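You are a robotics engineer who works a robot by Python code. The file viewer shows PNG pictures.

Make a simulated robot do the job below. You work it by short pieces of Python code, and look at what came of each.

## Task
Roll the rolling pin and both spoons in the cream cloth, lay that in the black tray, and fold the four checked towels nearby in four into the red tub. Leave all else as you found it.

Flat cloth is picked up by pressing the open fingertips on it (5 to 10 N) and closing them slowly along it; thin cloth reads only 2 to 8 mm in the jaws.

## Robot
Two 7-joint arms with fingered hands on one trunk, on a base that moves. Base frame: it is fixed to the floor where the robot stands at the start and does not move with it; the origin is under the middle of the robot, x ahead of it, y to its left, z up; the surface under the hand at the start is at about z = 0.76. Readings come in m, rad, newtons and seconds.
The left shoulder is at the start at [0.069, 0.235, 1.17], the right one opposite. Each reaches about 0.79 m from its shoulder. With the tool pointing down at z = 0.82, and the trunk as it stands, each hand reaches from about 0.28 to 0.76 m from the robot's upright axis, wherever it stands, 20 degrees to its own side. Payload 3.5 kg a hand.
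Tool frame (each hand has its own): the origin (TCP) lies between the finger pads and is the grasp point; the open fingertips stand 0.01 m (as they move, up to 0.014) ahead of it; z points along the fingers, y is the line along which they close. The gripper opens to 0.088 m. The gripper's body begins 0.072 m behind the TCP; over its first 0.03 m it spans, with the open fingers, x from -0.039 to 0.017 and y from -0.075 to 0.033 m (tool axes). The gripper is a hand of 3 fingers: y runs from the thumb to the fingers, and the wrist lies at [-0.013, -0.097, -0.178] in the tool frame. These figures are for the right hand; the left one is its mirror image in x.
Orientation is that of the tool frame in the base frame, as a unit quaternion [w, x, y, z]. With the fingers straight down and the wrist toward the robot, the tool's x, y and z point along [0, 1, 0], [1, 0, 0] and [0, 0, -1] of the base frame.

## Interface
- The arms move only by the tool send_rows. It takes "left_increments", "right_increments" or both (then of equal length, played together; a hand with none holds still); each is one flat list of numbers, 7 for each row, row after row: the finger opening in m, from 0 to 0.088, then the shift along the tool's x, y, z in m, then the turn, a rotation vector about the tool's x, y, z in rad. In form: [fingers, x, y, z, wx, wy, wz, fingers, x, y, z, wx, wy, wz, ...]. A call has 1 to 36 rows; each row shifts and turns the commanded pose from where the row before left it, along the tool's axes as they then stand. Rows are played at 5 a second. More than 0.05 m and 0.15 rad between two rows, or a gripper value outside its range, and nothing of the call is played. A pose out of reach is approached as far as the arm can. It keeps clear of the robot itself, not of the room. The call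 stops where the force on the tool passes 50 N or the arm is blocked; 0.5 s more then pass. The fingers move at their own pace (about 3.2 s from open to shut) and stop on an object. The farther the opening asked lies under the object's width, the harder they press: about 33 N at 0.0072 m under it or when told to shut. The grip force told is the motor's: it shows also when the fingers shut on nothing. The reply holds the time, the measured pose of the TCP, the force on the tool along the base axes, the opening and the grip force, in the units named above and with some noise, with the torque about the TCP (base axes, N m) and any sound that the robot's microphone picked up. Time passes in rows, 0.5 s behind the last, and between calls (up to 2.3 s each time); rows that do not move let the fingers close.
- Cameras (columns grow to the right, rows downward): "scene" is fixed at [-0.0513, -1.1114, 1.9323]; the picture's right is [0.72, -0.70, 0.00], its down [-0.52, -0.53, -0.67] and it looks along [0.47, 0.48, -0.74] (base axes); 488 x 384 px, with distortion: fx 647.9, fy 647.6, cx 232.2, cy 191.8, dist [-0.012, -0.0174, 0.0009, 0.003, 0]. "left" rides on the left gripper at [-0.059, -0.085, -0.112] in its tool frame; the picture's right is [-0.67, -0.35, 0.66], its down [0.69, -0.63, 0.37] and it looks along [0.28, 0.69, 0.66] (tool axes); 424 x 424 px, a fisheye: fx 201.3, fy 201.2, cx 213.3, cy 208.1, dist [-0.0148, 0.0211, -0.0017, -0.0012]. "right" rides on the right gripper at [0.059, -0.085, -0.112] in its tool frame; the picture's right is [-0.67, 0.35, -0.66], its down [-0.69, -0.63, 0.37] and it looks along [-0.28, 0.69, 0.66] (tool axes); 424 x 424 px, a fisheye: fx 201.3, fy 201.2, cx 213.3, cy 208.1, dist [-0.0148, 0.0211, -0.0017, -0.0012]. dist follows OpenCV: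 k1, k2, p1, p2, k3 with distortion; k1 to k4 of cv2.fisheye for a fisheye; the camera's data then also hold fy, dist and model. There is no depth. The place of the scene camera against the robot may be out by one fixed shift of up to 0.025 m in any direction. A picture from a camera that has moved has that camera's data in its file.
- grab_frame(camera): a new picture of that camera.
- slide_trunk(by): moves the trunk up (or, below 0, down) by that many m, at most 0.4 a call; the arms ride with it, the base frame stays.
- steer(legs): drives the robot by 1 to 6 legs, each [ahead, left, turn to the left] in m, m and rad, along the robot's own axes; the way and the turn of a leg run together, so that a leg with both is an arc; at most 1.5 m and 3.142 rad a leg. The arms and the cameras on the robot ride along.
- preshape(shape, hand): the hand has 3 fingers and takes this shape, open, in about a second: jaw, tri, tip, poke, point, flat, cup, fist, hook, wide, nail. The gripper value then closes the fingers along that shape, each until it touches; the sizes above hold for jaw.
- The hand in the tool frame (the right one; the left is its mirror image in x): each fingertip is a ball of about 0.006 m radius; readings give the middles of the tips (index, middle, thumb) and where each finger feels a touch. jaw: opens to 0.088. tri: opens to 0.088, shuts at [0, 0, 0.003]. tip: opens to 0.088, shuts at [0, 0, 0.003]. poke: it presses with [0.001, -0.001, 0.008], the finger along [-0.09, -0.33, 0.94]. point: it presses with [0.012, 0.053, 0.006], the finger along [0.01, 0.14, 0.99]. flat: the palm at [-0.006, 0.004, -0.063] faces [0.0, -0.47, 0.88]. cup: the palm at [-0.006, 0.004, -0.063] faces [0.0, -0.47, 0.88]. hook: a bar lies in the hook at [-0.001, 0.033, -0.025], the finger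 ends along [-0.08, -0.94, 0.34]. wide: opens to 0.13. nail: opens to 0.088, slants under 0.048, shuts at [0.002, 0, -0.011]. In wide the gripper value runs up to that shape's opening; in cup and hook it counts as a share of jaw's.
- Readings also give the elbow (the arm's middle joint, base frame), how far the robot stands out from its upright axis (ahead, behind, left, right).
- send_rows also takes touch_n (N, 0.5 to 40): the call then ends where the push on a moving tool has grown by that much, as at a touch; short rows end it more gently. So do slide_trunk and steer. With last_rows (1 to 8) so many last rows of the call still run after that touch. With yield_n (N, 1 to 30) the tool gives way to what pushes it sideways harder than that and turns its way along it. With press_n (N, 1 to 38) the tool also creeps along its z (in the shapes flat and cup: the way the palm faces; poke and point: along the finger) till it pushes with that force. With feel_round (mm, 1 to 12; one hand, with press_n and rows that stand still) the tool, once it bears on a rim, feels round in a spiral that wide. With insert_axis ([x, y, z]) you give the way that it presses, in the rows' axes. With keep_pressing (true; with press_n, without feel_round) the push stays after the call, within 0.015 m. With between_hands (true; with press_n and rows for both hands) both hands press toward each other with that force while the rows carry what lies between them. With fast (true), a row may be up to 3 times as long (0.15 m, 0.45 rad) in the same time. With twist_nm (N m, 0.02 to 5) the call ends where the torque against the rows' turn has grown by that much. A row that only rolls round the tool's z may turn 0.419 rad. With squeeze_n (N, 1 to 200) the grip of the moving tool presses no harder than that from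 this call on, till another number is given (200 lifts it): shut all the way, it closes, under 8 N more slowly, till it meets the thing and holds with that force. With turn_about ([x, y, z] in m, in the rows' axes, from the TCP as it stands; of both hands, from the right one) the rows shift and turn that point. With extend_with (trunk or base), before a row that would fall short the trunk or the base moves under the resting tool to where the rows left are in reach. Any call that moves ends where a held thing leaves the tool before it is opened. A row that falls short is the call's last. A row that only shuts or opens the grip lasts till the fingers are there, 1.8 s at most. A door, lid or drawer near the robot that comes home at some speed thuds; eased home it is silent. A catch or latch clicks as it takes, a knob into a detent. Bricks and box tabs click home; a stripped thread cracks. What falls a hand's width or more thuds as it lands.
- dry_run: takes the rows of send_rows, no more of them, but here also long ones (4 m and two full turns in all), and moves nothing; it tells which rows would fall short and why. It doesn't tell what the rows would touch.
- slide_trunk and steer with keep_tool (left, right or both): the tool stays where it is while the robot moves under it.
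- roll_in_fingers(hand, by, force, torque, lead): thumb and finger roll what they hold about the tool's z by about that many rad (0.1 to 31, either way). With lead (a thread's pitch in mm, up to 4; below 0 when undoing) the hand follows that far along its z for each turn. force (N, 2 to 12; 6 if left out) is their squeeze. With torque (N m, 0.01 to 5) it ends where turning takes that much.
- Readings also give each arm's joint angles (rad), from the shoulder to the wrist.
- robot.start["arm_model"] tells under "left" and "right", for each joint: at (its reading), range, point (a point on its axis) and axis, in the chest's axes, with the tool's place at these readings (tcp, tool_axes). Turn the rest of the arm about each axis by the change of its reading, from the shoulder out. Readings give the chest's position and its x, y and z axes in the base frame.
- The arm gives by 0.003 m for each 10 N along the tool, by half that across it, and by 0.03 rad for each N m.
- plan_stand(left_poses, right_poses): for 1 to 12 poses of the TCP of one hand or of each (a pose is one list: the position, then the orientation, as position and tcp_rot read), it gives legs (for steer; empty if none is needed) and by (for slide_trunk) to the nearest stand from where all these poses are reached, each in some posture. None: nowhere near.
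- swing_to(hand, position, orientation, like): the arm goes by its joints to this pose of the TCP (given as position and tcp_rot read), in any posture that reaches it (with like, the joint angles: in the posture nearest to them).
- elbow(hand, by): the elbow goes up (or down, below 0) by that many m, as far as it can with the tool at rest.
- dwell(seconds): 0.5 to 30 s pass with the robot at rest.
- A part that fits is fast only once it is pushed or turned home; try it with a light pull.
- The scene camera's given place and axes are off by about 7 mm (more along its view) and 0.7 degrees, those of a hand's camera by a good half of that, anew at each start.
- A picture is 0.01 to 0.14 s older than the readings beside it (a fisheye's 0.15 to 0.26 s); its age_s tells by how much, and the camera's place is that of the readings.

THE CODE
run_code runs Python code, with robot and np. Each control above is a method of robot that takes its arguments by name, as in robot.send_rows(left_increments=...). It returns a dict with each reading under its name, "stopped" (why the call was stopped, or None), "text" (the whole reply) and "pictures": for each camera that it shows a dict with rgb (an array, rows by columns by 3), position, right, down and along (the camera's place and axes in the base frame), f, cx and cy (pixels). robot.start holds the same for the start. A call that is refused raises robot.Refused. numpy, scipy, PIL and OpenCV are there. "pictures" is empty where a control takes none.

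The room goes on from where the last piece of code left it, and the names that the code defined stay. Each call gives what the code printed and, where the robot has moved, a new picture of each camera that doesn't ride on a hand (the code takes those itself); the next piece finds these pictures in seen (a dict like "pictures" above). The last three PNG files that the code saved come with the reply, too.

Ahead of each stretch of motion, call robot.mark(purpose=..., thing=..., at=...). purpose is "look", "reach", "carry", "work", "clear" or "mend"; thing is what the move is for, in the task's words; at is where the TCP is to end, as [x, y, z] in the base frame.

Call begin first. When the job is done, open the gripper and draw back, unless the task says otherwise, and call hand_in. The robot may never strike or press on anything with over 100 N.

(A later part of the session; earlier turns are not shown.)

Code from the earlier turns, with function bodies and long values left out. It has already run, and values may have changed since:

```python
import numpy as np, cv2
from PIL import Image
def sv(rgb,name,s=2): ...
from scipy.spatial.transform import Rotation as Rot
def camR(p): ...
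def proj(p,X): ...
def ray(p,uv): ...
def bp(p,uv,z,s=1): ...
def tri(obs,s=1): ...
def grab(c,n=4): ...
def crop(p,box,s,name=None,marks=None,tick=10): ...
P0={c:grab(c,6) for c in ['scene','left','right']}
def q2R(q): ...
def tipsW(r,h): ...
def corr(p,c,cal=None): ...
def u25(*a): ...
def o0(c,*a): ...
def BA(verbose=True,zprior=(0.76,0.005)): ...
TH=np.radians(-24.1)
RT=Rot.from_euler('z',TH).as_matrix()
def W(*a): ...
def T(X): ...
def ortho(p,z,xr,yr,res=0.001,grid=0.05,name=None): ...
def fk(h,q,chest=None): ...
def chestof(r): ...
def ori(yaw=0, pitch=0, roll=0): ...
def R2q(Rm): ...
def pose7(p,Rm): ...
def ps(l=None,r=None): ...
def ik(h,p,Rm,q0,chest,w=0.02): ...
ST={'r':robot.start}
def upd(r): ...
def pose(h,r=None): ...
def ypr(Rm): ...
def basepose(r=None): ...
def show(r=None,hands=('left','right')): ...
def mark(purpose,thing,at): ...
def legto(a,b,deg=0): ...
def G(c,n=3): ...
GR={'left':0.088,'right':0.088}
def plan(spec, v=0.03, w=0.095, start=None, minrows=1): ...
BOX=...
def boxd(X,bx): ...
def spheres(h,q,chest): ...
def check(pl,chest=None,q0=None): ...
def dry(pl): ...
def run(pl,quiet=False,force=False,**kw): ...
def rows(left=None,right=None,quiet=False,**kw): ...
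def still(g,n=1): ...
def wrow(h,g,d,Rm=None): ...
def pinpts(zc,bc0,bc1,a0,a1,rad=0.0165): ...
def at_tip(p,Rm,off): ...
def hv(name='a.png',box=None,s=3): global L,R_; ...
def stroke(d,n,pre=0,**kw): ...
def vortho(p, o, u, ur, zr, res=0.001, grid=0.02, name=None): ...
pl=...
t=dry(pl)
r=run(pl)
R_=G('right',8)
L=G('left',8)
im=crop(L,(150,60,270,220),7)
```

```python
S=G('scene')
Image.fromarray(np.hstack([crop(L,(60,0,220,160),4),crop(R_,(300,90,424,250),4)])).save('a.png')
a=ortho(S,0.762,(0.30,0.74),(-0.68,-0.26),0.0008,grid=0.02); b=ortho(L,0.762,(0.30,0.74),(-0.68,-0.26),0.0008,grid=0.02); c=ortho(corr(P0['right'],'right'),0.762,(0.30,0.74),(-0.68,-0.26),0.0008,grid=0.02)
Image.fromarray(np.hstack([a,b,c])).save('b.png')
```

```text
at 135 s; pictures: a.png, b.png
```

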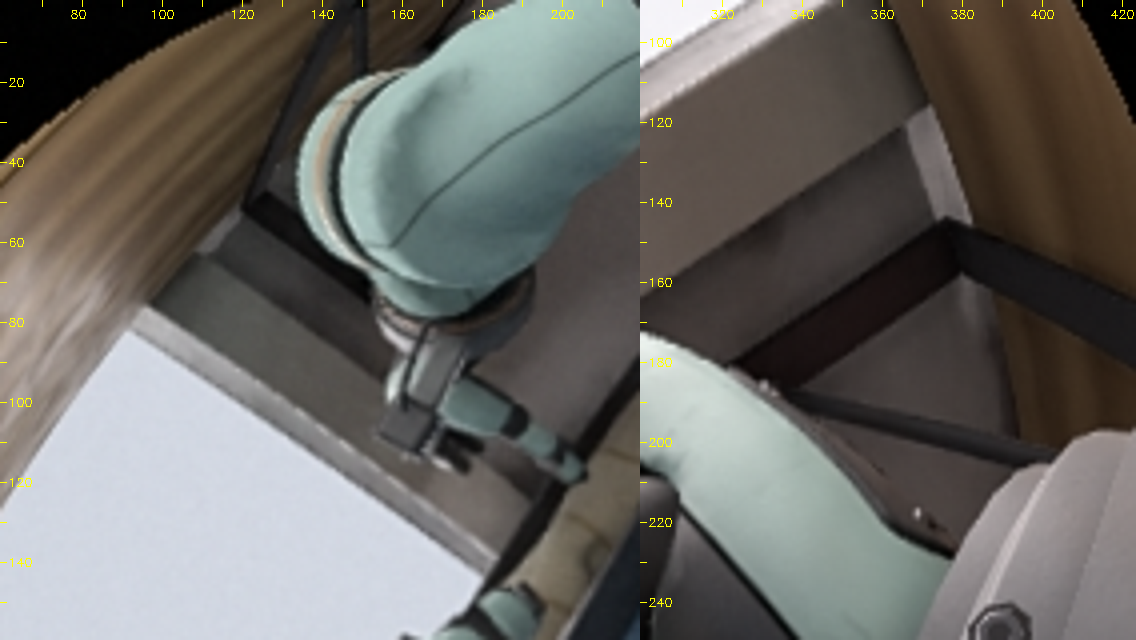

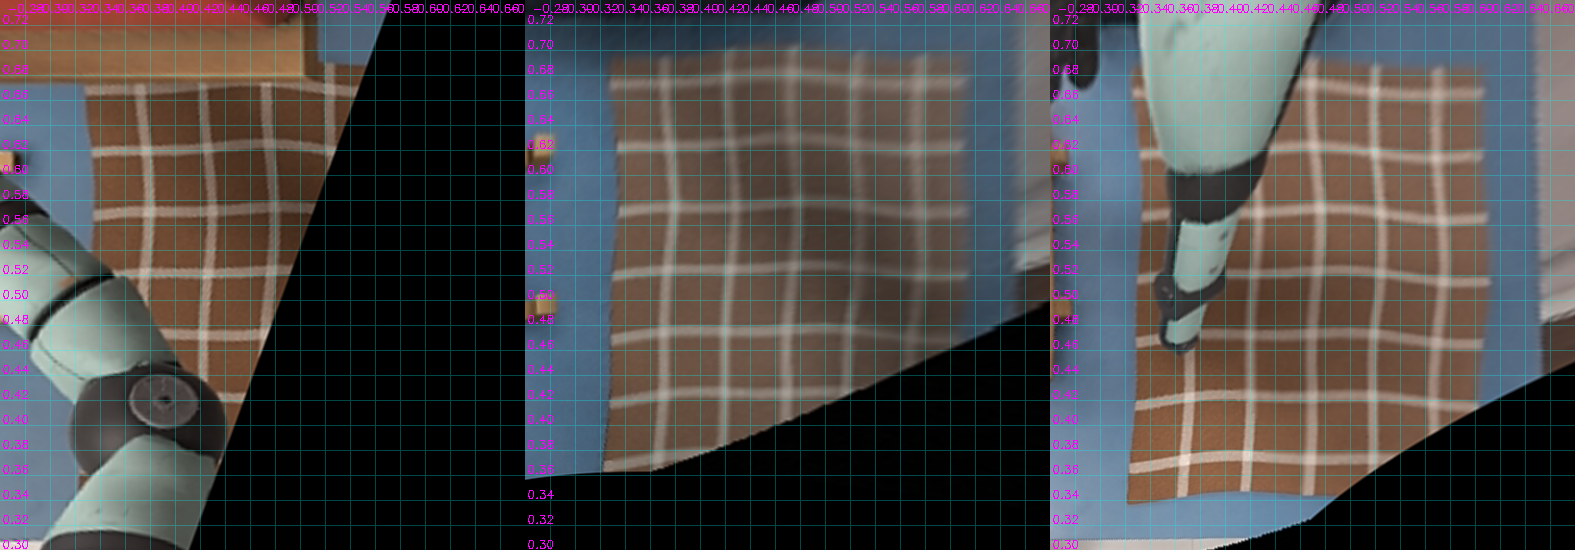

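```python
print('bracket top',tri([(L,(122,49)),(R_,(378,150))])[0]@RT)
for uv in [(337,189),(400,204)]:
    for bb in (-0.60,-0.62):
        d=T(ray(R_,uv)); o=T(R_['position']); print(uv,o+d*(bb-o[1])/d[1])
for uv in [(151,66),(149,0)]:
    for bb in (-0.60,-0.62):
        d=T(ray(L,uv)); o=T(L['position']); print(uv,o+d*(bb-o[1])/d[1])
def chest_at(a,b,deg=0,ref=None):
    r=ref or ST['r']; cp,cR=chestof(r); x,y,hd=r['robot x, y, heading']
    Rb=Rot.from_euler('z',hd).as_matrix(); Rn=Rot.from_euler('z',np.radians(deg)+TH).as_matrix()
    return W(a,b,0)+Rn@Rb.T@(cp-[x,y,0]), Rn@Rb.T@cR
QN={'left':np.array([0.7,1.0,-0.93,2.1,1.58,-1.1,-0.2]),'right':np.array([0.7,1.0,-0.93,2.1,1.58,-1.1,-0.2])}
def reach(h,seq,chest,q=None):
    q=QN[h] if q is None else q
    for p,Rm in seq:
        q,ep,er=ik(h,W(p),RT@Rm,q,chest); pts=T(fk(h,q,chest)[2])
        print(h,np.round(p,3),np.round(ypr(Rm)),'err %.3f %.2f'%(ep,er),'q',np.round(q,2),'elb',np.round(pts[3],2),'wr',np.round(pts[5],2))
    return q
ch=chest_at(0.035,-0.468)
reach('right',[((0.672,-0.575,0.77),ori(88)),((0.52,-0.56,0.88),ori(88,0,-30)),((0.372,-0.56,0.785),ori(88,0,-65))],ch)
```

```text
bracket top [ 0.9173 -0.4081  1.0878]
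(337, 189) [ 1.1614 -0.6     1.0539]
(337, 189) [ 1.1896 -0.62    1.0611]
(400, 204) [ 0.967  -0.6     1.1424]
(400, 204) [ 0.9844 -0.62    1.1544]
(151, 66) [ 1.2749 -0.6     1.0003]
(151, 66) [ 1.3137 -0.62    1.0014]
(149, 0) [ 0.916  -0.6     1.1532]
(149, 0) [ 0.9394 -0.62    1.1609]
right [ 0.672 -0.575  0.77 ] [88. -0.  0.] err 0.002 0.01 q [ 1.35  0.27 -0.63  0.23  1.99 -1.49 -1.14] elb [ 0.4  -0.69  1.04] wr [ 0.68 -0.67  0.95]
right [ 0.52 -0.56  0.88] [ 88.   0. -30.] err 0.000 0.00 q [ 0.62  0.56 -0.39  2.09  1.35 -1.59 -0.33] elb [ 0.27 -0.84  0.9 ] wr [ 0.44 -0.65  1.04]
right [ 0.372 -0.56   0.785] [ 88.  -0. -65.] err 0.000 0.00 q [-0.27  0.49 -0.62  2.33  0.17 -0.53 -1.06] elb [-0.01 -0.83  0.87] wr [ 0.21 -0.65  0.87]
at 135 s; pictures: none, as the robot has not moved
```

```python
BOX['strut1']=((0.68,-0.42,1.04),(0.9,-0.395,1.08)); BOX['strut2']=((0.77,-0.42,0.98),(0.9,-0.395,1.04))
BOX['tray']=((0.72,-0.495,0.76),(0.855,-0.115,0.80))
mark('reach','brown towel',(0.672,-0.578,0.77))
r=upd(robot.steer(legs=[legto(0.05,-0.468)]))
r=upd(robot.preshape(shape='jaw',hand='left')); GR['left']=0.088; show()
RL,RR=ori(-88),ori(88)
pl=plan({'left':[((0.60,-0.335,0.815),ori(-65),0.032),((0.668,-0.361,0.79),RL,0.032,3)],'right':[((0.68,-0.55,0.82),ori(55,8),0.032),((0.668,-0.578,0.79),RR,0.032,3)]},v=0.025,w=0.11)
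for h in pl: pl[h]['rows'][:,0]=0.032
t=dry(pl); print(t); check(pl)
if 'every' in t:
    r=run(pl); hv('a.png',box=(40,40,380,400),s=2)
    Image.fromarray(np.hstack([ortho(L,0.762,(0.56,0.74),(-0.48,-0.26),0.0004,grid=0.02),ortho(R_,0.762,(0.56,0.74),(-0.68,-0.46),0.0004,grid=0.02)])).save('b.png')
```

```text
t=137.5 stopped: None base [ 0.051 -0.47  -0.136] chest [ 0.075 -0.467  1.127] trunk [-0.205, 0.249]
  left [ 0.4784 -0.3103  0.8701] ypr [-25.1   4.9   0. ] gap 0.084 gF 0.1 F [-1.7  1.5 -0.2] elb [0.264 0.009 1.001] q [ 0.67  1.08 -0.7   2.39  1.06 -1.48  1.28]
  right [ 0.755  -0.493   0.8528] ypr [-0.  20.4 -3.9] gap 0.0726 gF 0.0 F [-0.1  0.1 -0.7] elb [ 0.385 -0.685  0.969] q [ 1.13  0.18 -0.67  1.08  0.28 -1.28  1.3 ]
every row is in reach
left rows 15 ikerr 0.0000 q [ 1.19  0.42 -0.65  0.73  1.95 -1.53 -0.83] {'shelf': (0.036, 'wrist', 9), 'tray': (0.042, 'finger', 15)}
right rows 15 ikerr 0.0000 q [ 1.17  0.4  -0.56  0.71  1.89 -1.58 -0.84] {'shelf': (0.039, 'wrist', 3), 'tray': (0.049, 'finger', 12)}
t=141.7 stopped: None base [ 0.051 -0.47  -0.136] chest [ 0.076 -0.468  1.127] trunk [-0.205, 0.249]
  left [ 0.6681 -0.3609  0.7907] ypr [-87.9  -0.    0. ] gap 0.0305 gF 0.0 F [-1.6  1.2 -0.2] elb [ 0.403 -0.174  1.011] q [ 1.21  0.48 -0.78  0.77  2.05 -1.47 -0.83]
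  right [ 0.6686 -0.5778  0.7898] ypr [88.   0.2  0.1] gap 0.0319 gF 0.1 F [1.4 0.7 2.2] elb [ 0.401 -0.759  1.008] q [ 1.2   0.46 -0.72  0.76  2.01 -1.5  -0.84]
  > left joints allow a turn about the tool's z of: [0.175, -2.967]
  > right joints allow a turn about the tool's z of: [2.967, -0.175]
at 142 s; pictures: scene, a.png, b.png
```

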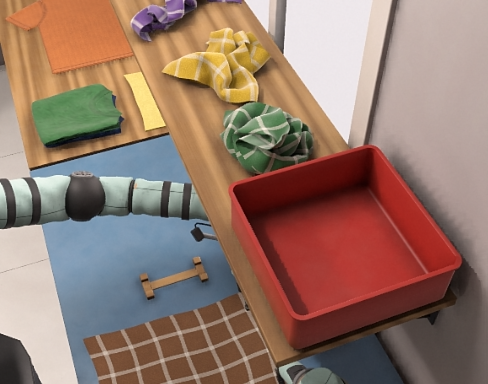

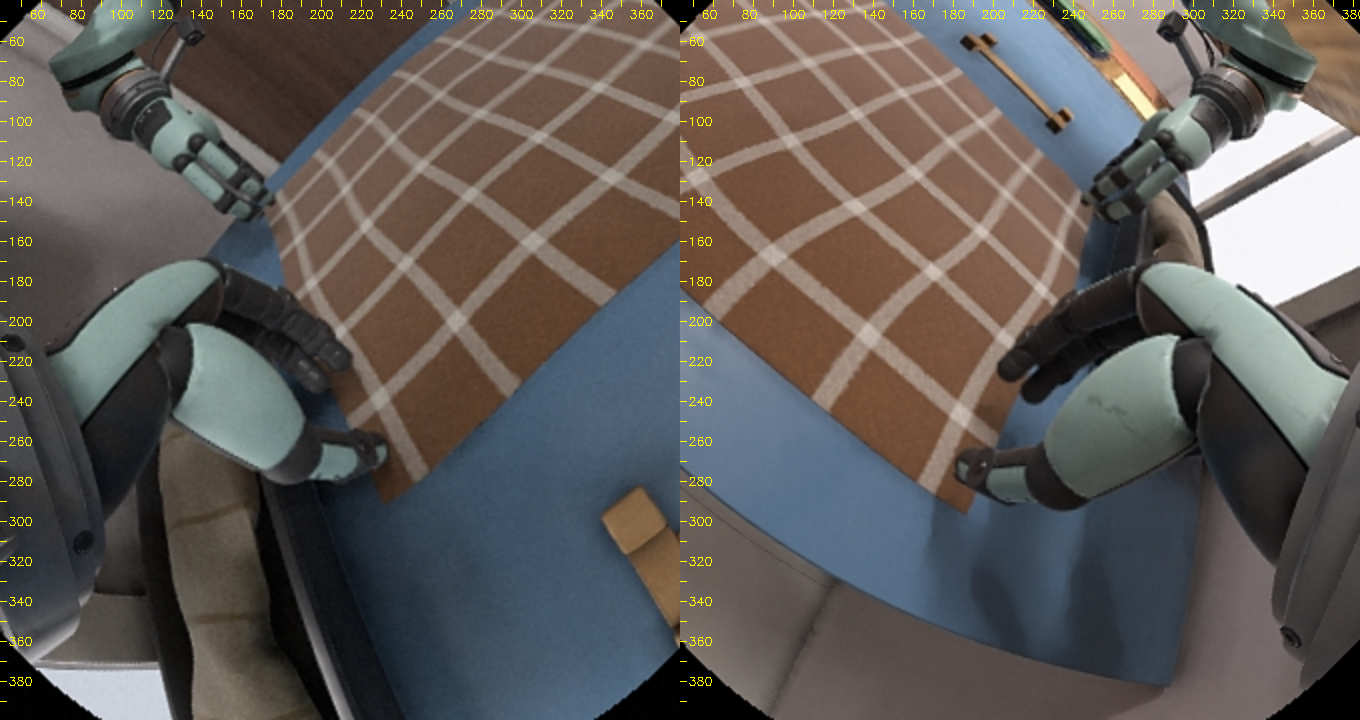

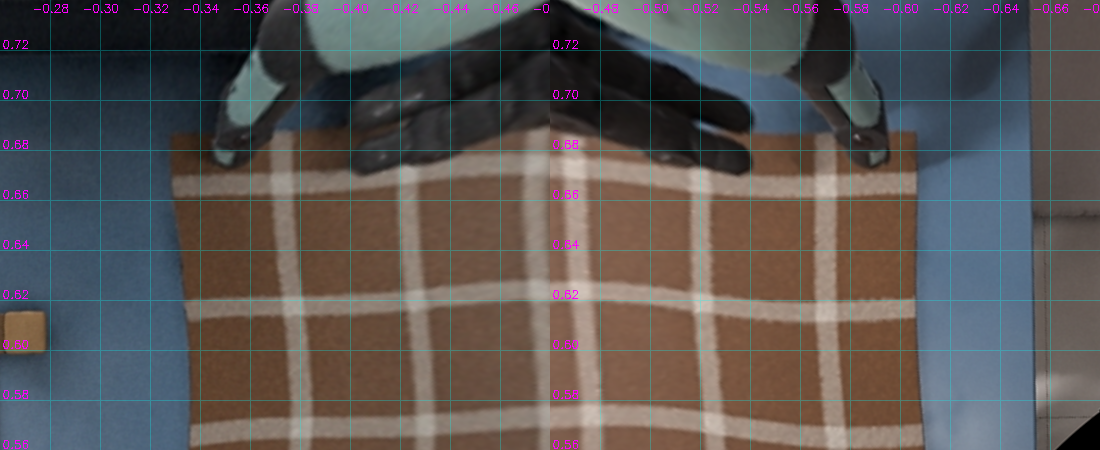

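```python
def pinch(hs,g0,follow=1.0,press=7,sq=18,pre=3):
    n=int(np.ceil(g0/0.0055)); gs=[max(g0-0.0055*(i+1),0) for i in range(n)]; gs=[g if g>0.0095 else 0 for g in gs]
    kw={}
    for h in hs:
        f=follow[h] if isinstance(follow,dict) else follow
        kw[h]=still(g0,pre)+[[g,0,f*(g0-0.004)/2/n,0,0,0,0] for g in gs]+still(0,2)
    r=rows(**kw,press_n=press,squeeze_n=sq,quiet=True)
    if any(r[h+'_grip_force']<0.6*sq for h in hs): r=rows(**{h:still(0,1) for h in hs},quiet=True)
    show(r,hands=hs); return r
pl=plan({'left':[((0.672,-0.359,0.773),RL,0.032,2)],'right':[((0.672,-0.575,0.773),RR,0.032,2)]},v=0.012); print(dry(pl))
r=run(pl,quiet=True)
r=pinch(['left','right'],0.032); hv()
```

```text
every row is in reach
t=145.5 stopped: None base [ 0.051 -0.47  -0.136] chest [ 0.073 -0.468  1.127] trunk [-0.205, 0.249]
  left [ 0.6725 -0.3722  0.7696] ypr [-87.9   0.2   0. ] gap 0.0086 gF 18.5 F [-3.8  3.3  7.8] elb [ 0.408 -0.206  1.011] q [ 1.24  0.38 -0.76  0.57  2.03 -1.45 -0.96]
  right [ 0.6721 -0.5611  0.7696] ypr [88.  -0.1 -0. ] gap 0.0067 gF 18.1 F [ 2.5 -2.2  9.8] elb [ 0.407 -0.725  1.01 ] q [ 1.24  0.35 -0.71  0.56  1.98 -1.46 -0.95]
  > left_mean force: [-1.26, 4.66, 8.83]
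  > right_mean force: [0.24, -2.84, 9.05]
  > left joints allow a turn about the tool's z of: [0.0, -2.793]
  > right joints allow a turn about the tool's z of: [2.793, 0.0]
at 146 s; pictures: scene, a.png
```

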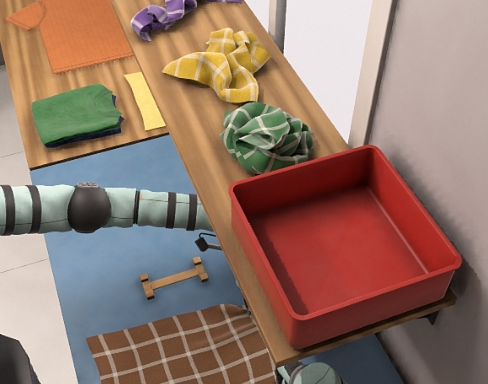

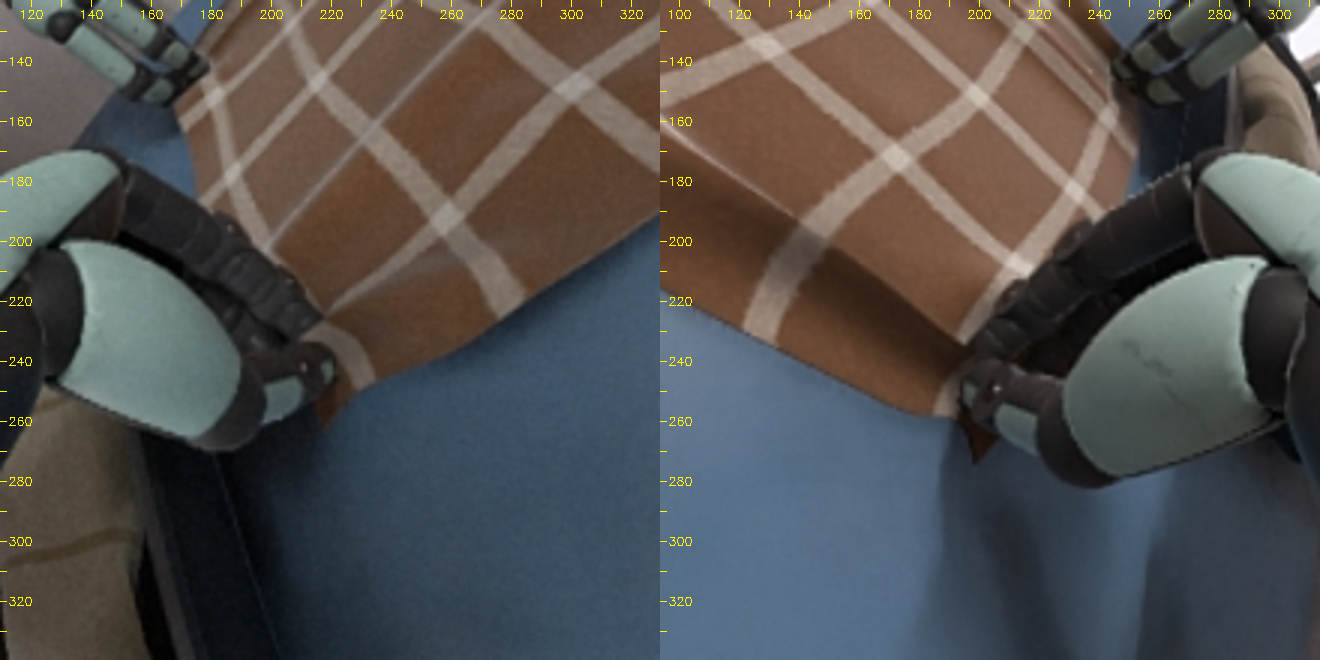

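```python
def two(wps,bl,br):
    return {'left':[((a,bl,z),ori(-88,0,-ro),0)+tuple(x) for a,z,ro,*x in wps],'right':[((a,br,z),ori(88,0,ro),0)+tuple(x) for a,z,ro,*x in wps]}
pl=plan(two([(0.655,0.805,-8),(0.595,0.845,-27),(0.52,0.868,-42),(0.445,0.85,-56),(0.40,0.815,-64)],-0.370,-0.563),v=0.022,w=0.1)
t=dry(pl); print(t); check(pl)
pl2=plan(two([(0.655,0.805,-8),(0.595,0.845,-27),(0.52,0.868,-42),(0.445,0.85,-56),(0.40,0.815,-64),(0.372,0.785,-66)],-0.370,-0.563),v=0.022,w=0.1); print(dry(pl2)); check(pl2)
```

```text
every row is in reach
left rows 15 ikerr 0.0000 q [-0.09  0.67 -0.71  2.42  0.04 -0.71 -0.63] {'shelf': (0.029, 'wrist', 3), 'table': (0.032, 'finger', 0), 'tray': (0.032, 'finger', 0)}
right rows 15 ikerr 0.0000 q [-0.1   0.64 -0.69  2.42  0.08 -0.7  -0.69] {'shelf': (0.029, 'wrist', 3), 'table': (0.032, 'finger', 0), 'tray': (0.037, 'finger', 0)}
every row is in reach
left rows 17 ikerr 0.0000 q [-0.23  0.63 -0.72  2.35 -0.16 -0.5  -0.69] {'shelf': (0.029, 'wrist', 3), 'table': (0.026, 'finger', 17), 'tray': (0.032, 'finger', 0)}
right rows 17 ikerr 0.0000 q [-0.25  0.61 -0.71  2.35 -0.12 -0.49 -0.76] {'shelf': (0.029, 'wrist', 3), 'table': (0.026, 'finger', 17), 'tray': (0.037, 'finger', 0)}
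at 146 s; pictures: scene
```

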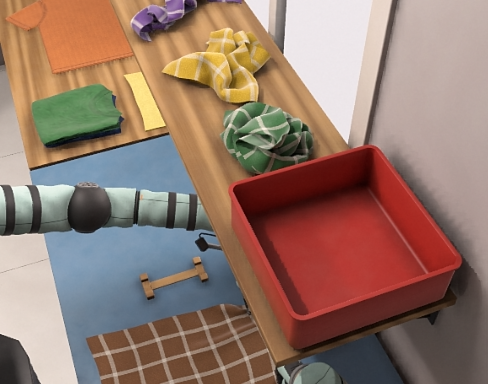

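```python
mark('work','brown towel',(0.372,-0.563,0.785))
r=run(pl); hv('a.png',box=(20,20,404,404),s=1.8)
S=G('scene'); crop(S,(40,230,300,384),4.5,'b.png')
ortho(S,0.762,(0.30,0.74),(-0.68,-0.26),0.0006,grid=0.02,name='c.png');
```

```text
t=150.0 stopped: None base [ 0.051 -0.47  -0.136] chest [ 0.072 -0.468  1.127] trunk [-0.205, 0.249]
  left [ 0.4006 -0.3692  0.811 ] ypr [-88.2  -0.2  63.8] gap 0.0054 gF 18.3 F [0.4 1.1 1.2] elb [ 0.097 -0.03   0.893] q [ 0.01  0.78 -0.81  2.42 -0.11 -0.73 -0.36]
  right [ 0.4005 -0.5637  0.8115] ypr [ 87.9  -0.2 -63.7] gap 0.0008 gF 18.4 F [-0.4 -1.  -1.4] elb [ 0.089 -0.898  0.887] q [-0.    0.74 -0.8   2.42 -0.08 -0.74 -0.42]
  > left joints allow a turn about the tool's z of: [3.316, -1.047]
  > right joints allow a turn about the tool's z of: [1.047, -3.316]
at 150 s; pictures: scene, a.png, b.png, c.png
```

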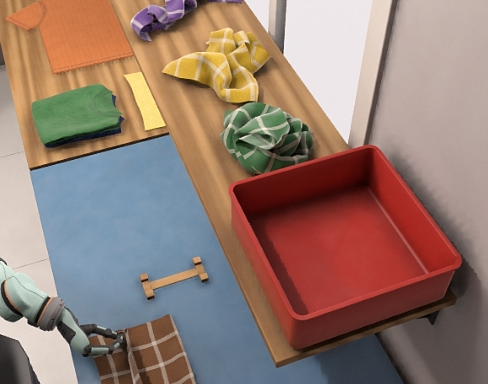

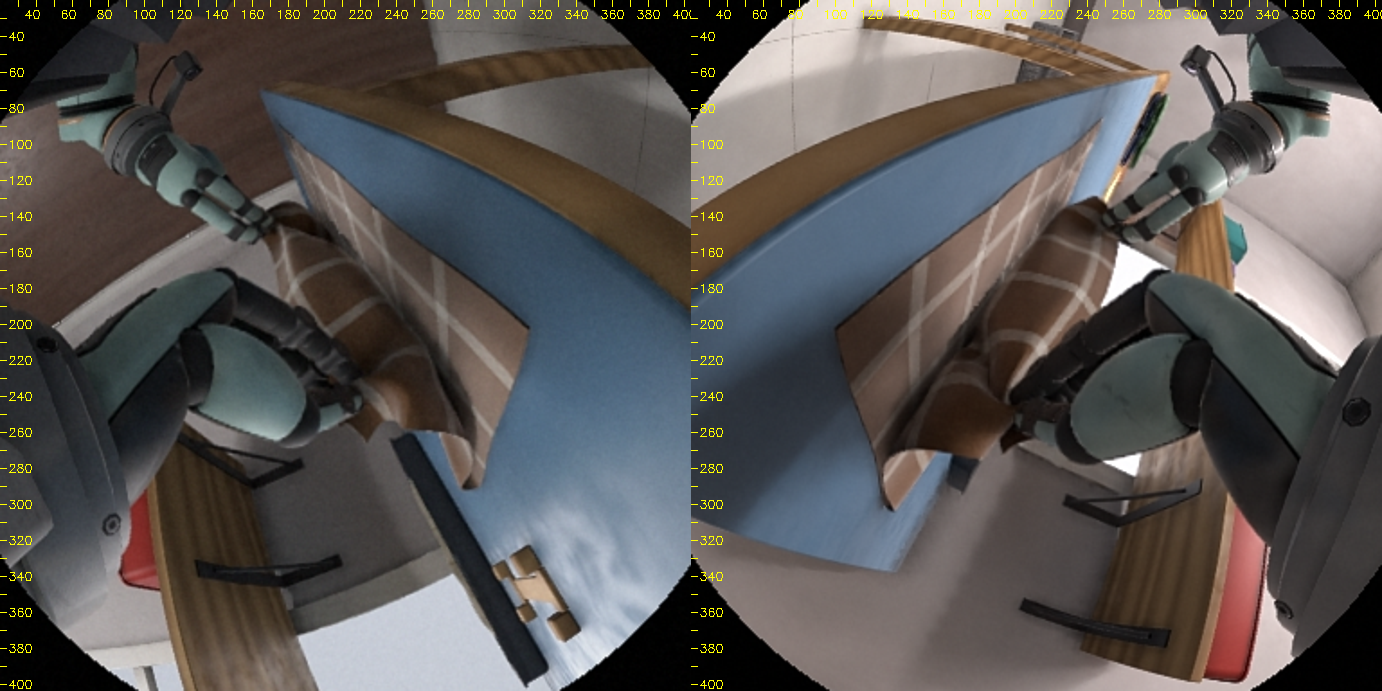

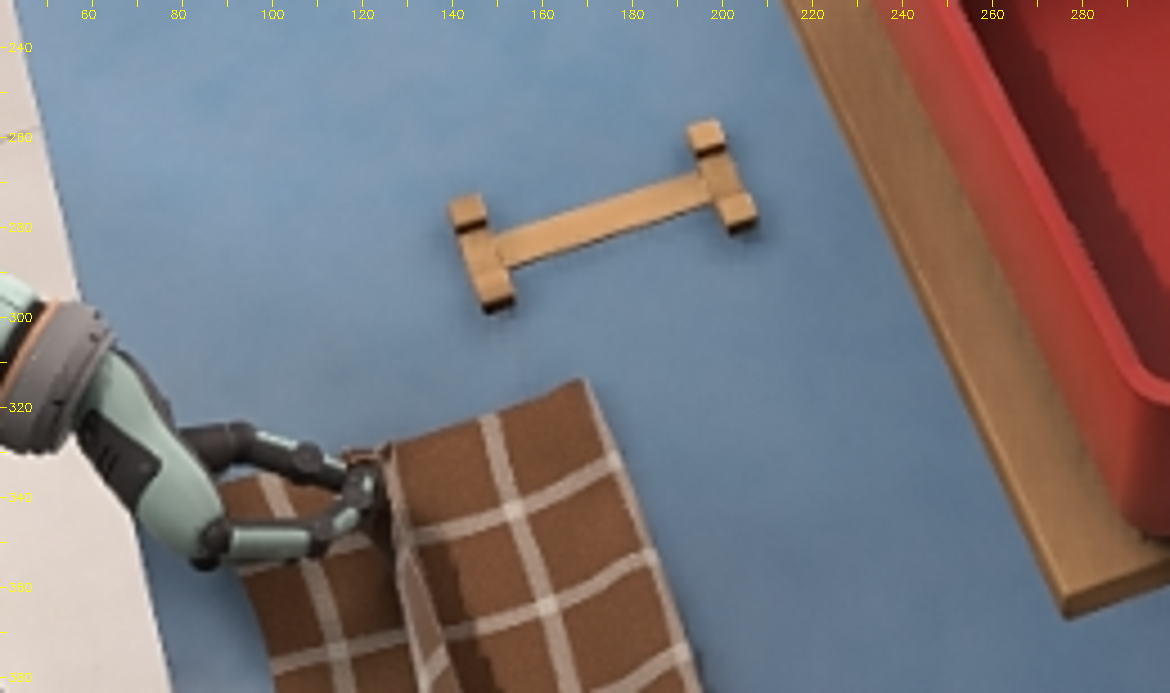

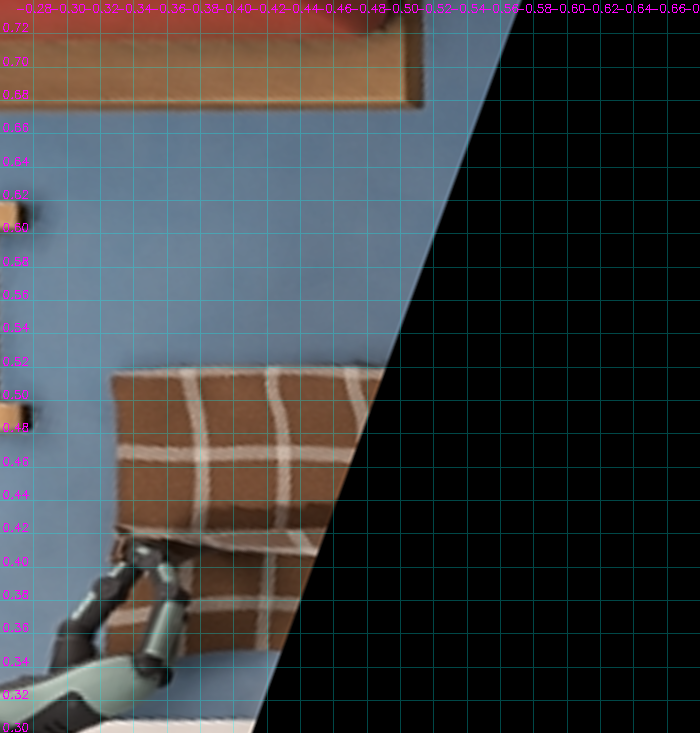

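```python
pl=plan(two([(0.371,0.784,-66,3)],-0.369,-0.564),v=0.015); r=run(pl,quiet=True)
mark('clear','brown towel',(0.36,-0.58,0.83))
pl=plan({'left':[((0.371,-0.356,0.784),None,0.036,4),((0.358,-0.353,0.80),None,0.036,2),((0.365,-0.35,0.84),ori(-88,0,45),0.036,2)],'right':[((0.371,-0.577,0.784),None,0.036,4),((0.358,-0.58,0.80),None,0.036,2),((0.365,-0.583,0.84),ori(88,0,-45),0.036,2)]},v=0.02)
for h in pl: pl[h]['rows'][:,0]=0.036
r=run(pl); hv('a.png',box=(20,20,404,404),s=1.8)
S=G('scene'); crop(S,(40,230,300,384),4.5,'b.png')
Image.fromarray(np.hstack([ortho(p,0.764,(0.30,0.56),(-0.66,-0.28),0.0008,grid=0.02) for p in (S,L,R_)])).save('c.png')
```

```text
NOT RUN: left hand would fall short: row 8, 9, 10 (row 8: joint 4 at its end (1 is at the shoulder); short by 0.011 m and 0.105 rad; the last pose is in reach with the trunk moved by 0.05 m; with extend_with the robot looks for a place from which the rows are in reach)
right hand would fall short: row 8, 9, 10 (row 8: joint 4 at its end (1 is at the shoulder); short by 0.01 m and 0.087 rad; the last pose is in reach with the trunk moved by 0.05 m; with extend_with the robot looks for a place from which the rows are in reach)
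Traceback (most recent call last):
  File "code65", line 6, in <module>
    r=run(pl); hv('a.png',box=(20,20,404,404),s=1.8)
  File "code11", line 72, in run
    if 'every row is in reach' not in t: print('NOT RUN:',t); raise Exception('out of reach')
                                                              ^^^^^^^^^^^^^^^^^^^^^^^^^^^^^^^
Exception: out of reach
at 151 s; pictures: scene
```

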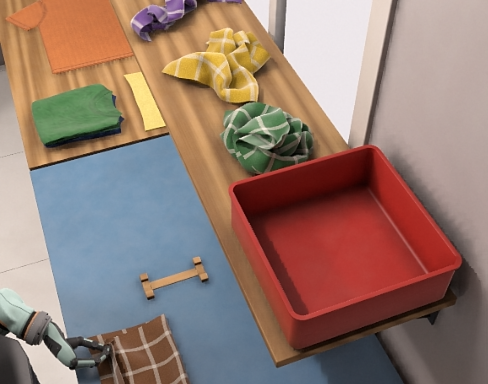

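```python
pl=plan({'left':[((0.371,-0.356,0.784),None,0.036,4),((0.36,-0.35,0.797),None,0.036,2),((0.375,-0.315,0.825),ori(-90,0,45),0.036,2)],'right':[((0.371,-0.577,0.784),None,0.036,4),((0.36,-0.583,0.797),None,0.036,2),((0.375,-0.618,0.825),ori(90,0,-45),0.036,2)]},v=0.02)
for h in pl: pl[h]['rows'][:,0]=0.036
r=run(pl); hv('a.png',box=(20,20,404,404),s=1.8)
S=G('scene'); crop(S,(40,230,300,384),4.5,'b.png')
Image.fromarray(np.hstack([ortho(p,0.764,(0.30,0.56),(-0.66,-0.28),0.0008,grid=0.02) for p in (S,L,R_)])).save('c.png')
```

```text
NOT RUN: left hand would fall short: row 8, 9, 10 (row 8: joint 4 at its end (1 is at the shoulder); short by 0.007 m and 0.052 rad; the last pose is in reach with the trunk moved by 0.05 m; with extend_with the robot looks for a place from which the rows are in reach)
right hand would fall short: row 8, 9, 10 (row 8: joint 4 at its end (1 is at the shoulder); short by 0.006 m and 0.052 rad; the last pose is in reach with the trunk moved by 0.05 m; with extend_with the robot looks for a place from which the rows are in reach)
Traceback (most recent call last):
  File "code66", line 4, in <module>
    r=run(pl); hv('a.png',box=(20,20,404,404),s=1.8)
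  File "code11", line 72, in run
    if 'every row is in reach' not in t: print('NOT RUN:',t); raise Exception('out of reach')
                                                              ^^^^^^^^^^^^^^^^^^^^^^^^^^^^^^^
Exception: out of reach
at 151 s; pictures: scene
```

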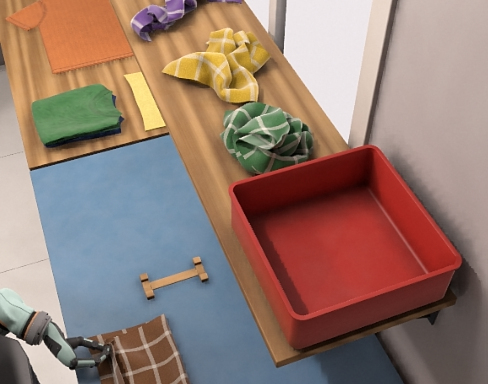

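```python
pl=plan({'left':[((0.371,-0.356,0.784),None,0.036,4),((0.36,-0.352,0.793),None,0.036,2)],'right':[((0.371,-0.577,0.784),None,0.036,4),((0.36,-0.581,0.793),None,0.036,2)]},v=0.02)
for h in pl: pl[h]['rows'][:,0]=0.036
r=run(pl,quiet=True); r=upd(robot.slide_trunk(by=0.06)); show(); hv('a.png',box=(20,20,404,404),s=1.8)
S=G('scene'); crop(S,(40,230,300,384),4.5,'b.png')
Image.fromarray(np.hstack([ortho(p,0.764,(0.30,0.56),(-0.66,-0.28),0.0008,grid=0.02) for p in (S,L,R_)])).save('c.png')
```

```text
t=154.1 stopped: None base [ 0.051 -0.47  -0.136] chest [ 0.05  -0.468  1.189] trunk [-0.265, 0.189]
  left [ 0.3593 -0.3518  0.8527] ypr [-87.7  -0.1  66.4] gap 0.0359 gF 0.0 F [-0.4  3.6  0.5] elb [ 0.022 -0.036  0.963] q [-0.23  0.76 -0.76  2.37 -0.29 -0.5  -0.45]
  right [ 0.3593 -0.581   0.8527] ypr [ 88.2  -0.1 -66.3] gap 0.0354 gF 0.1 F [-1.7 -1.9  0.7] elb [ 0.02  -0.897  0.96 ] q [-0.23  0.74 -0.76  2.36 -0.24 -0.5  -0.51]
at 154 s; pictures: scene, a.png, b.png, c.png
```

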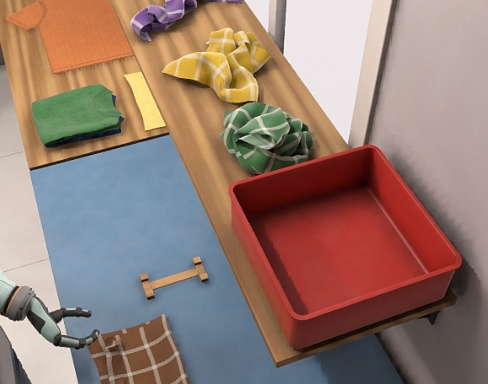

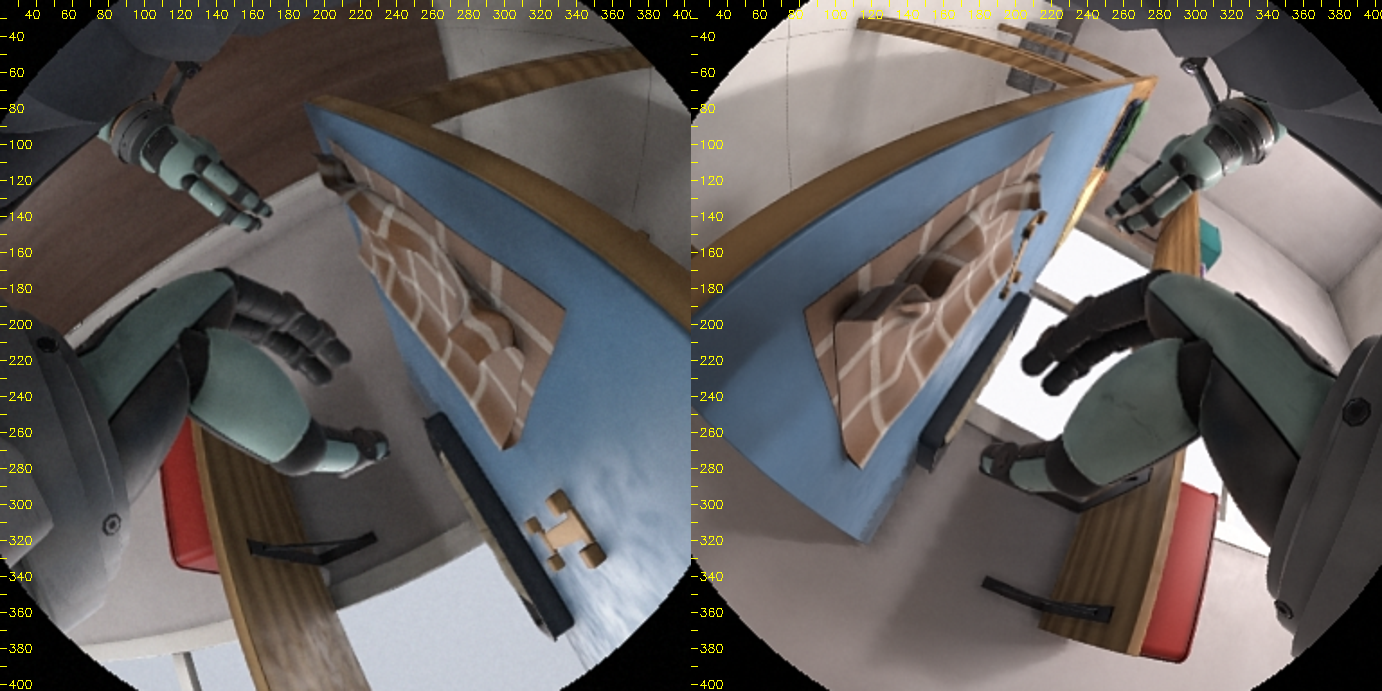

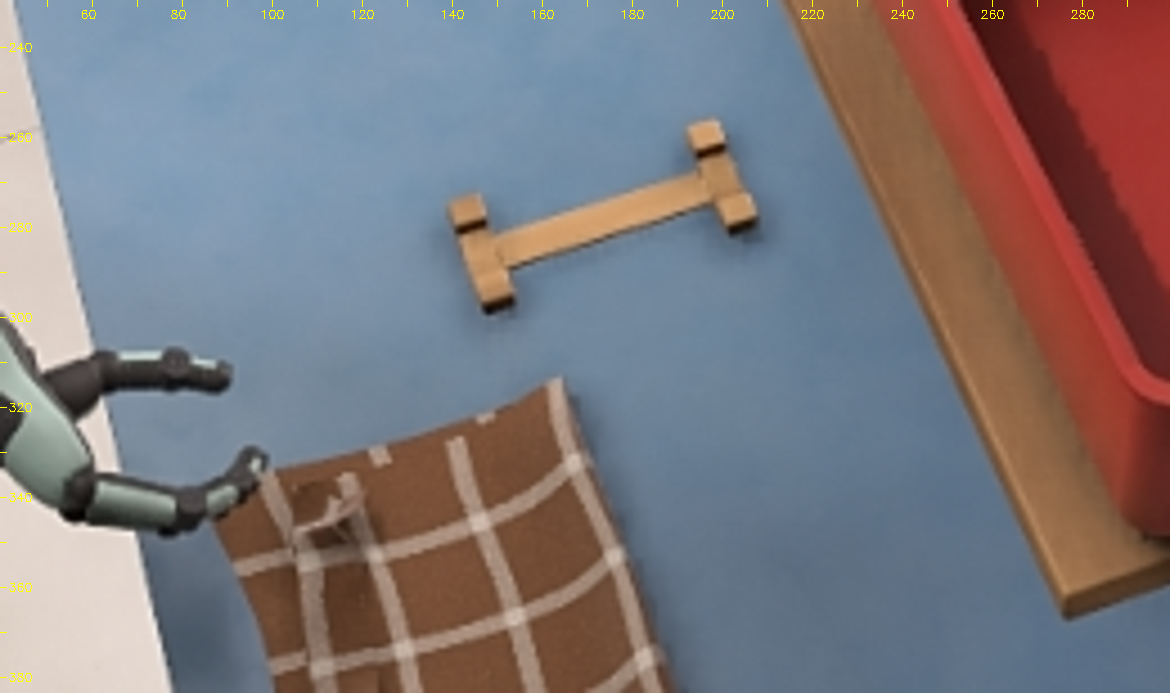

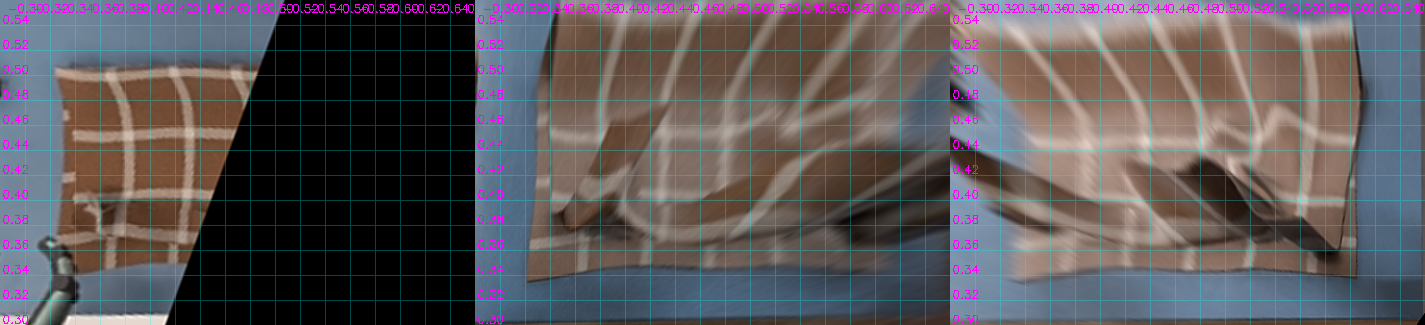

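```python
mark('mend','brown towel',(0.335,-0.557,0.78))
pl=plan({'left':[((0.42,-0.375,0.835),ori(-88,0,25),0.07),((0.435,-0.385,0.79),ori(-88,0,0),0.07,2)],'right':[((0.42,-0.555,0.835),ori(88,0,-25),0.07),((0.435,-0.545,0.79),ori(88,0,0),0.07,2)]},v=0.025,w=0.11)
for h in pl: pl[h]['rows'][:,0]=0.07
print(dry(pl)); check(pl)
r=run(pl); hv('a.png',box=(20,20,404,404),s=1.8)
Image.fromarray(np.hstack([ortho(p,0.766,(0.30,0.56),(-0.66,-0.28),0.0006,grid=0.02) for p in (L,R_)])).save('c.png')
```

```text
every row is in reach
left rows 11 ikerr 0.0000 q [ 0.64  0.73 -0.91  1.79  1.58 -1.17 -0.35] {}
right rows 11 ikerr 0.0000 q [ 0.63  0.71 -0.89  1.78  1.57 -1.2  -0.35] {}
t=156.7 stopped: None base [ 0.051 -0.47  -0.136] chest [ 0.054 -0.468  1.19 ] trunk [-0.265, 0.189]
  left [ 0.4359 -0.3859  0.7897] ypr [-88.2   0.1  -0.6] gap 0.0689 gF 0.1 F [-0.4  0.2 -0.1] elb [ 0.276 -0.058  1.009] q [ 0.68  0.77 -0.97  1.8   1.59 -1.12 -0.35]
  right [ 0.4359 -0.5452  0.7899] ypr [88.1  0.3  0.4] gap 0.0716 gF 0.0 F [2.8 0.9 2.8] elb [ 0.274 -0.872  1.003] q [ 0.67  0.74 -0.94  1.79  1.58 -1.14 -0.34]
  > left joints allow a turn about the tool's z of: [3.84, -2.269]
  > right joints allow a turn about the tool's z of: [2.094, -3.84]
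at 157 s; pictures: scene, a.png, c.png
```

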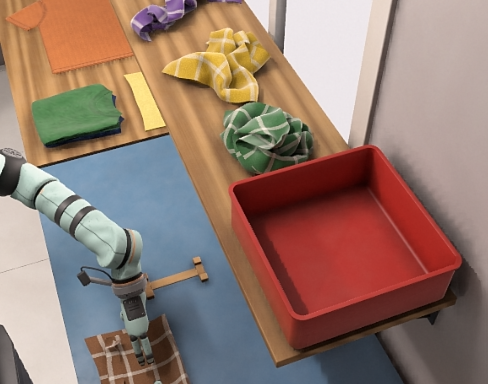

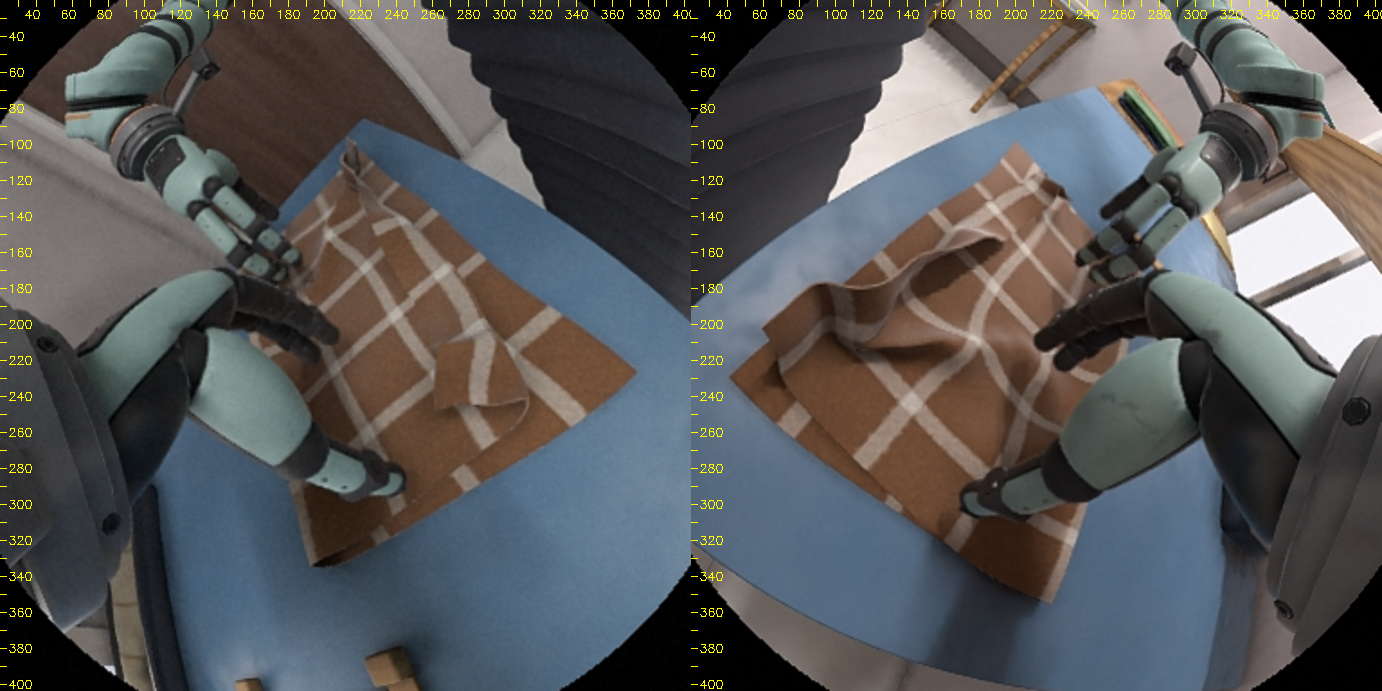

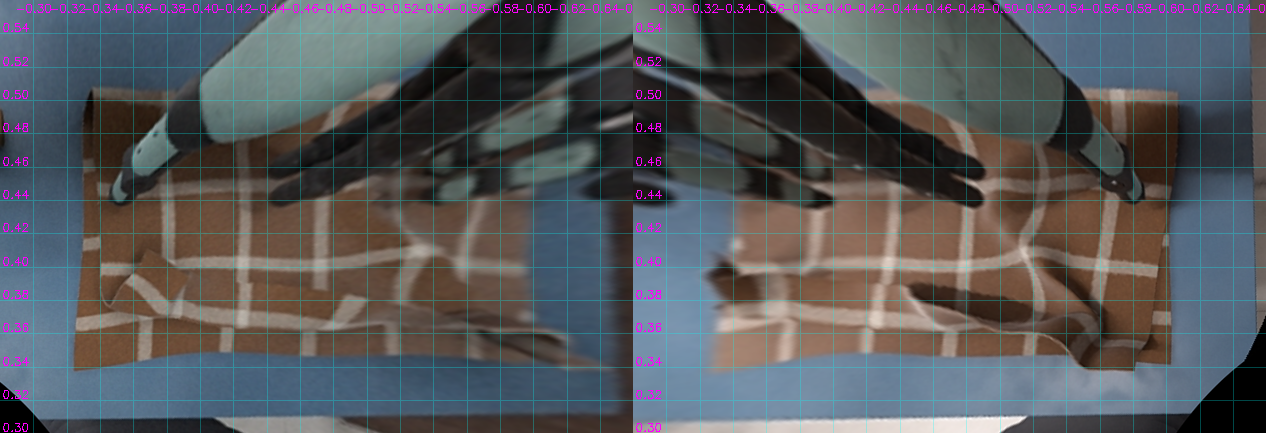

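```python
pl=plan({'left':[((0.425,-0.403,0.779),ori(-88),0.07,2),((0.38,-0.398,0.778),ori(-88),0.07),((0.335,-0.378,0.7785),ori(-88),0.07),((0.325,-0.375,0.80),ori(-88),0.07)],
         'right':[((0.425,-0.546,0.780),ori(88),0.07,2),((0.38,-0.546,0.779),ori(88),0.07),((0.335,-0.556,0.779),ori(88),0.07),((0.325,-0.558,0.80),ori(88),0.07)]},v=0.012)
print(dry(pl)); check(pl)
r=run(pl); hv('a.png',box=(20,20,404,404),s=1.8)
Image.fromarray(np.hstack([ortho(p,0.766,(0.28,0.56),(-0.66,-0.28),0.0006,grid=0.02) for p in (L,R_)])).save('c.png')
```

```text
every row is in reach
left rows 12 ikerr 0.0000 q [ 0.46  0.9  -0.98  2.2   1.31 -1.12 -0.1 ] {'table': (0.04, 'finger', 6)}
right rows 12 ikerr 0.0000 q [ 0.44  0.88 -0.96  2.19  1.32 -1.14 -0.11] {'table': (0.041, 'finger', 6)}
t=159.6 stopped: None base [ 0.051 -0.47  -0.136] chest [ 0.052 -0.468  1.19 ] trunk [-0.265, 0.189]
  left [ 0.3244 -0.3743  0.7994] ypr [-88.    0.1   0.2] gap 0.0689 gF 0.1 F [ 0.7  1.7 -0.9] elb [ 0.215 -0.016  1.007] q [ 0.47  0.92 -1.    2.21  1.3  -1.09 -0.1 ]
  right [ 0.3248 -0.5579  0.7999] ypr [87.6 -0.  -0.4] gap 0.0716 gF 0.0 F [ 2.9  0.7 -1. ] elb [ 0.209 -0.915  0.997] q [ 0.44  0.88 -0.96  2.21  1.29 -1.14 -0.09]
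  > left joints allow a turn about the tool's z of: [4.189, -1.92]
  > right joints allow a turn about the tool's z of: [1.745, -4.189]
at 160 s; pictures: scene, a.png, c.png
```

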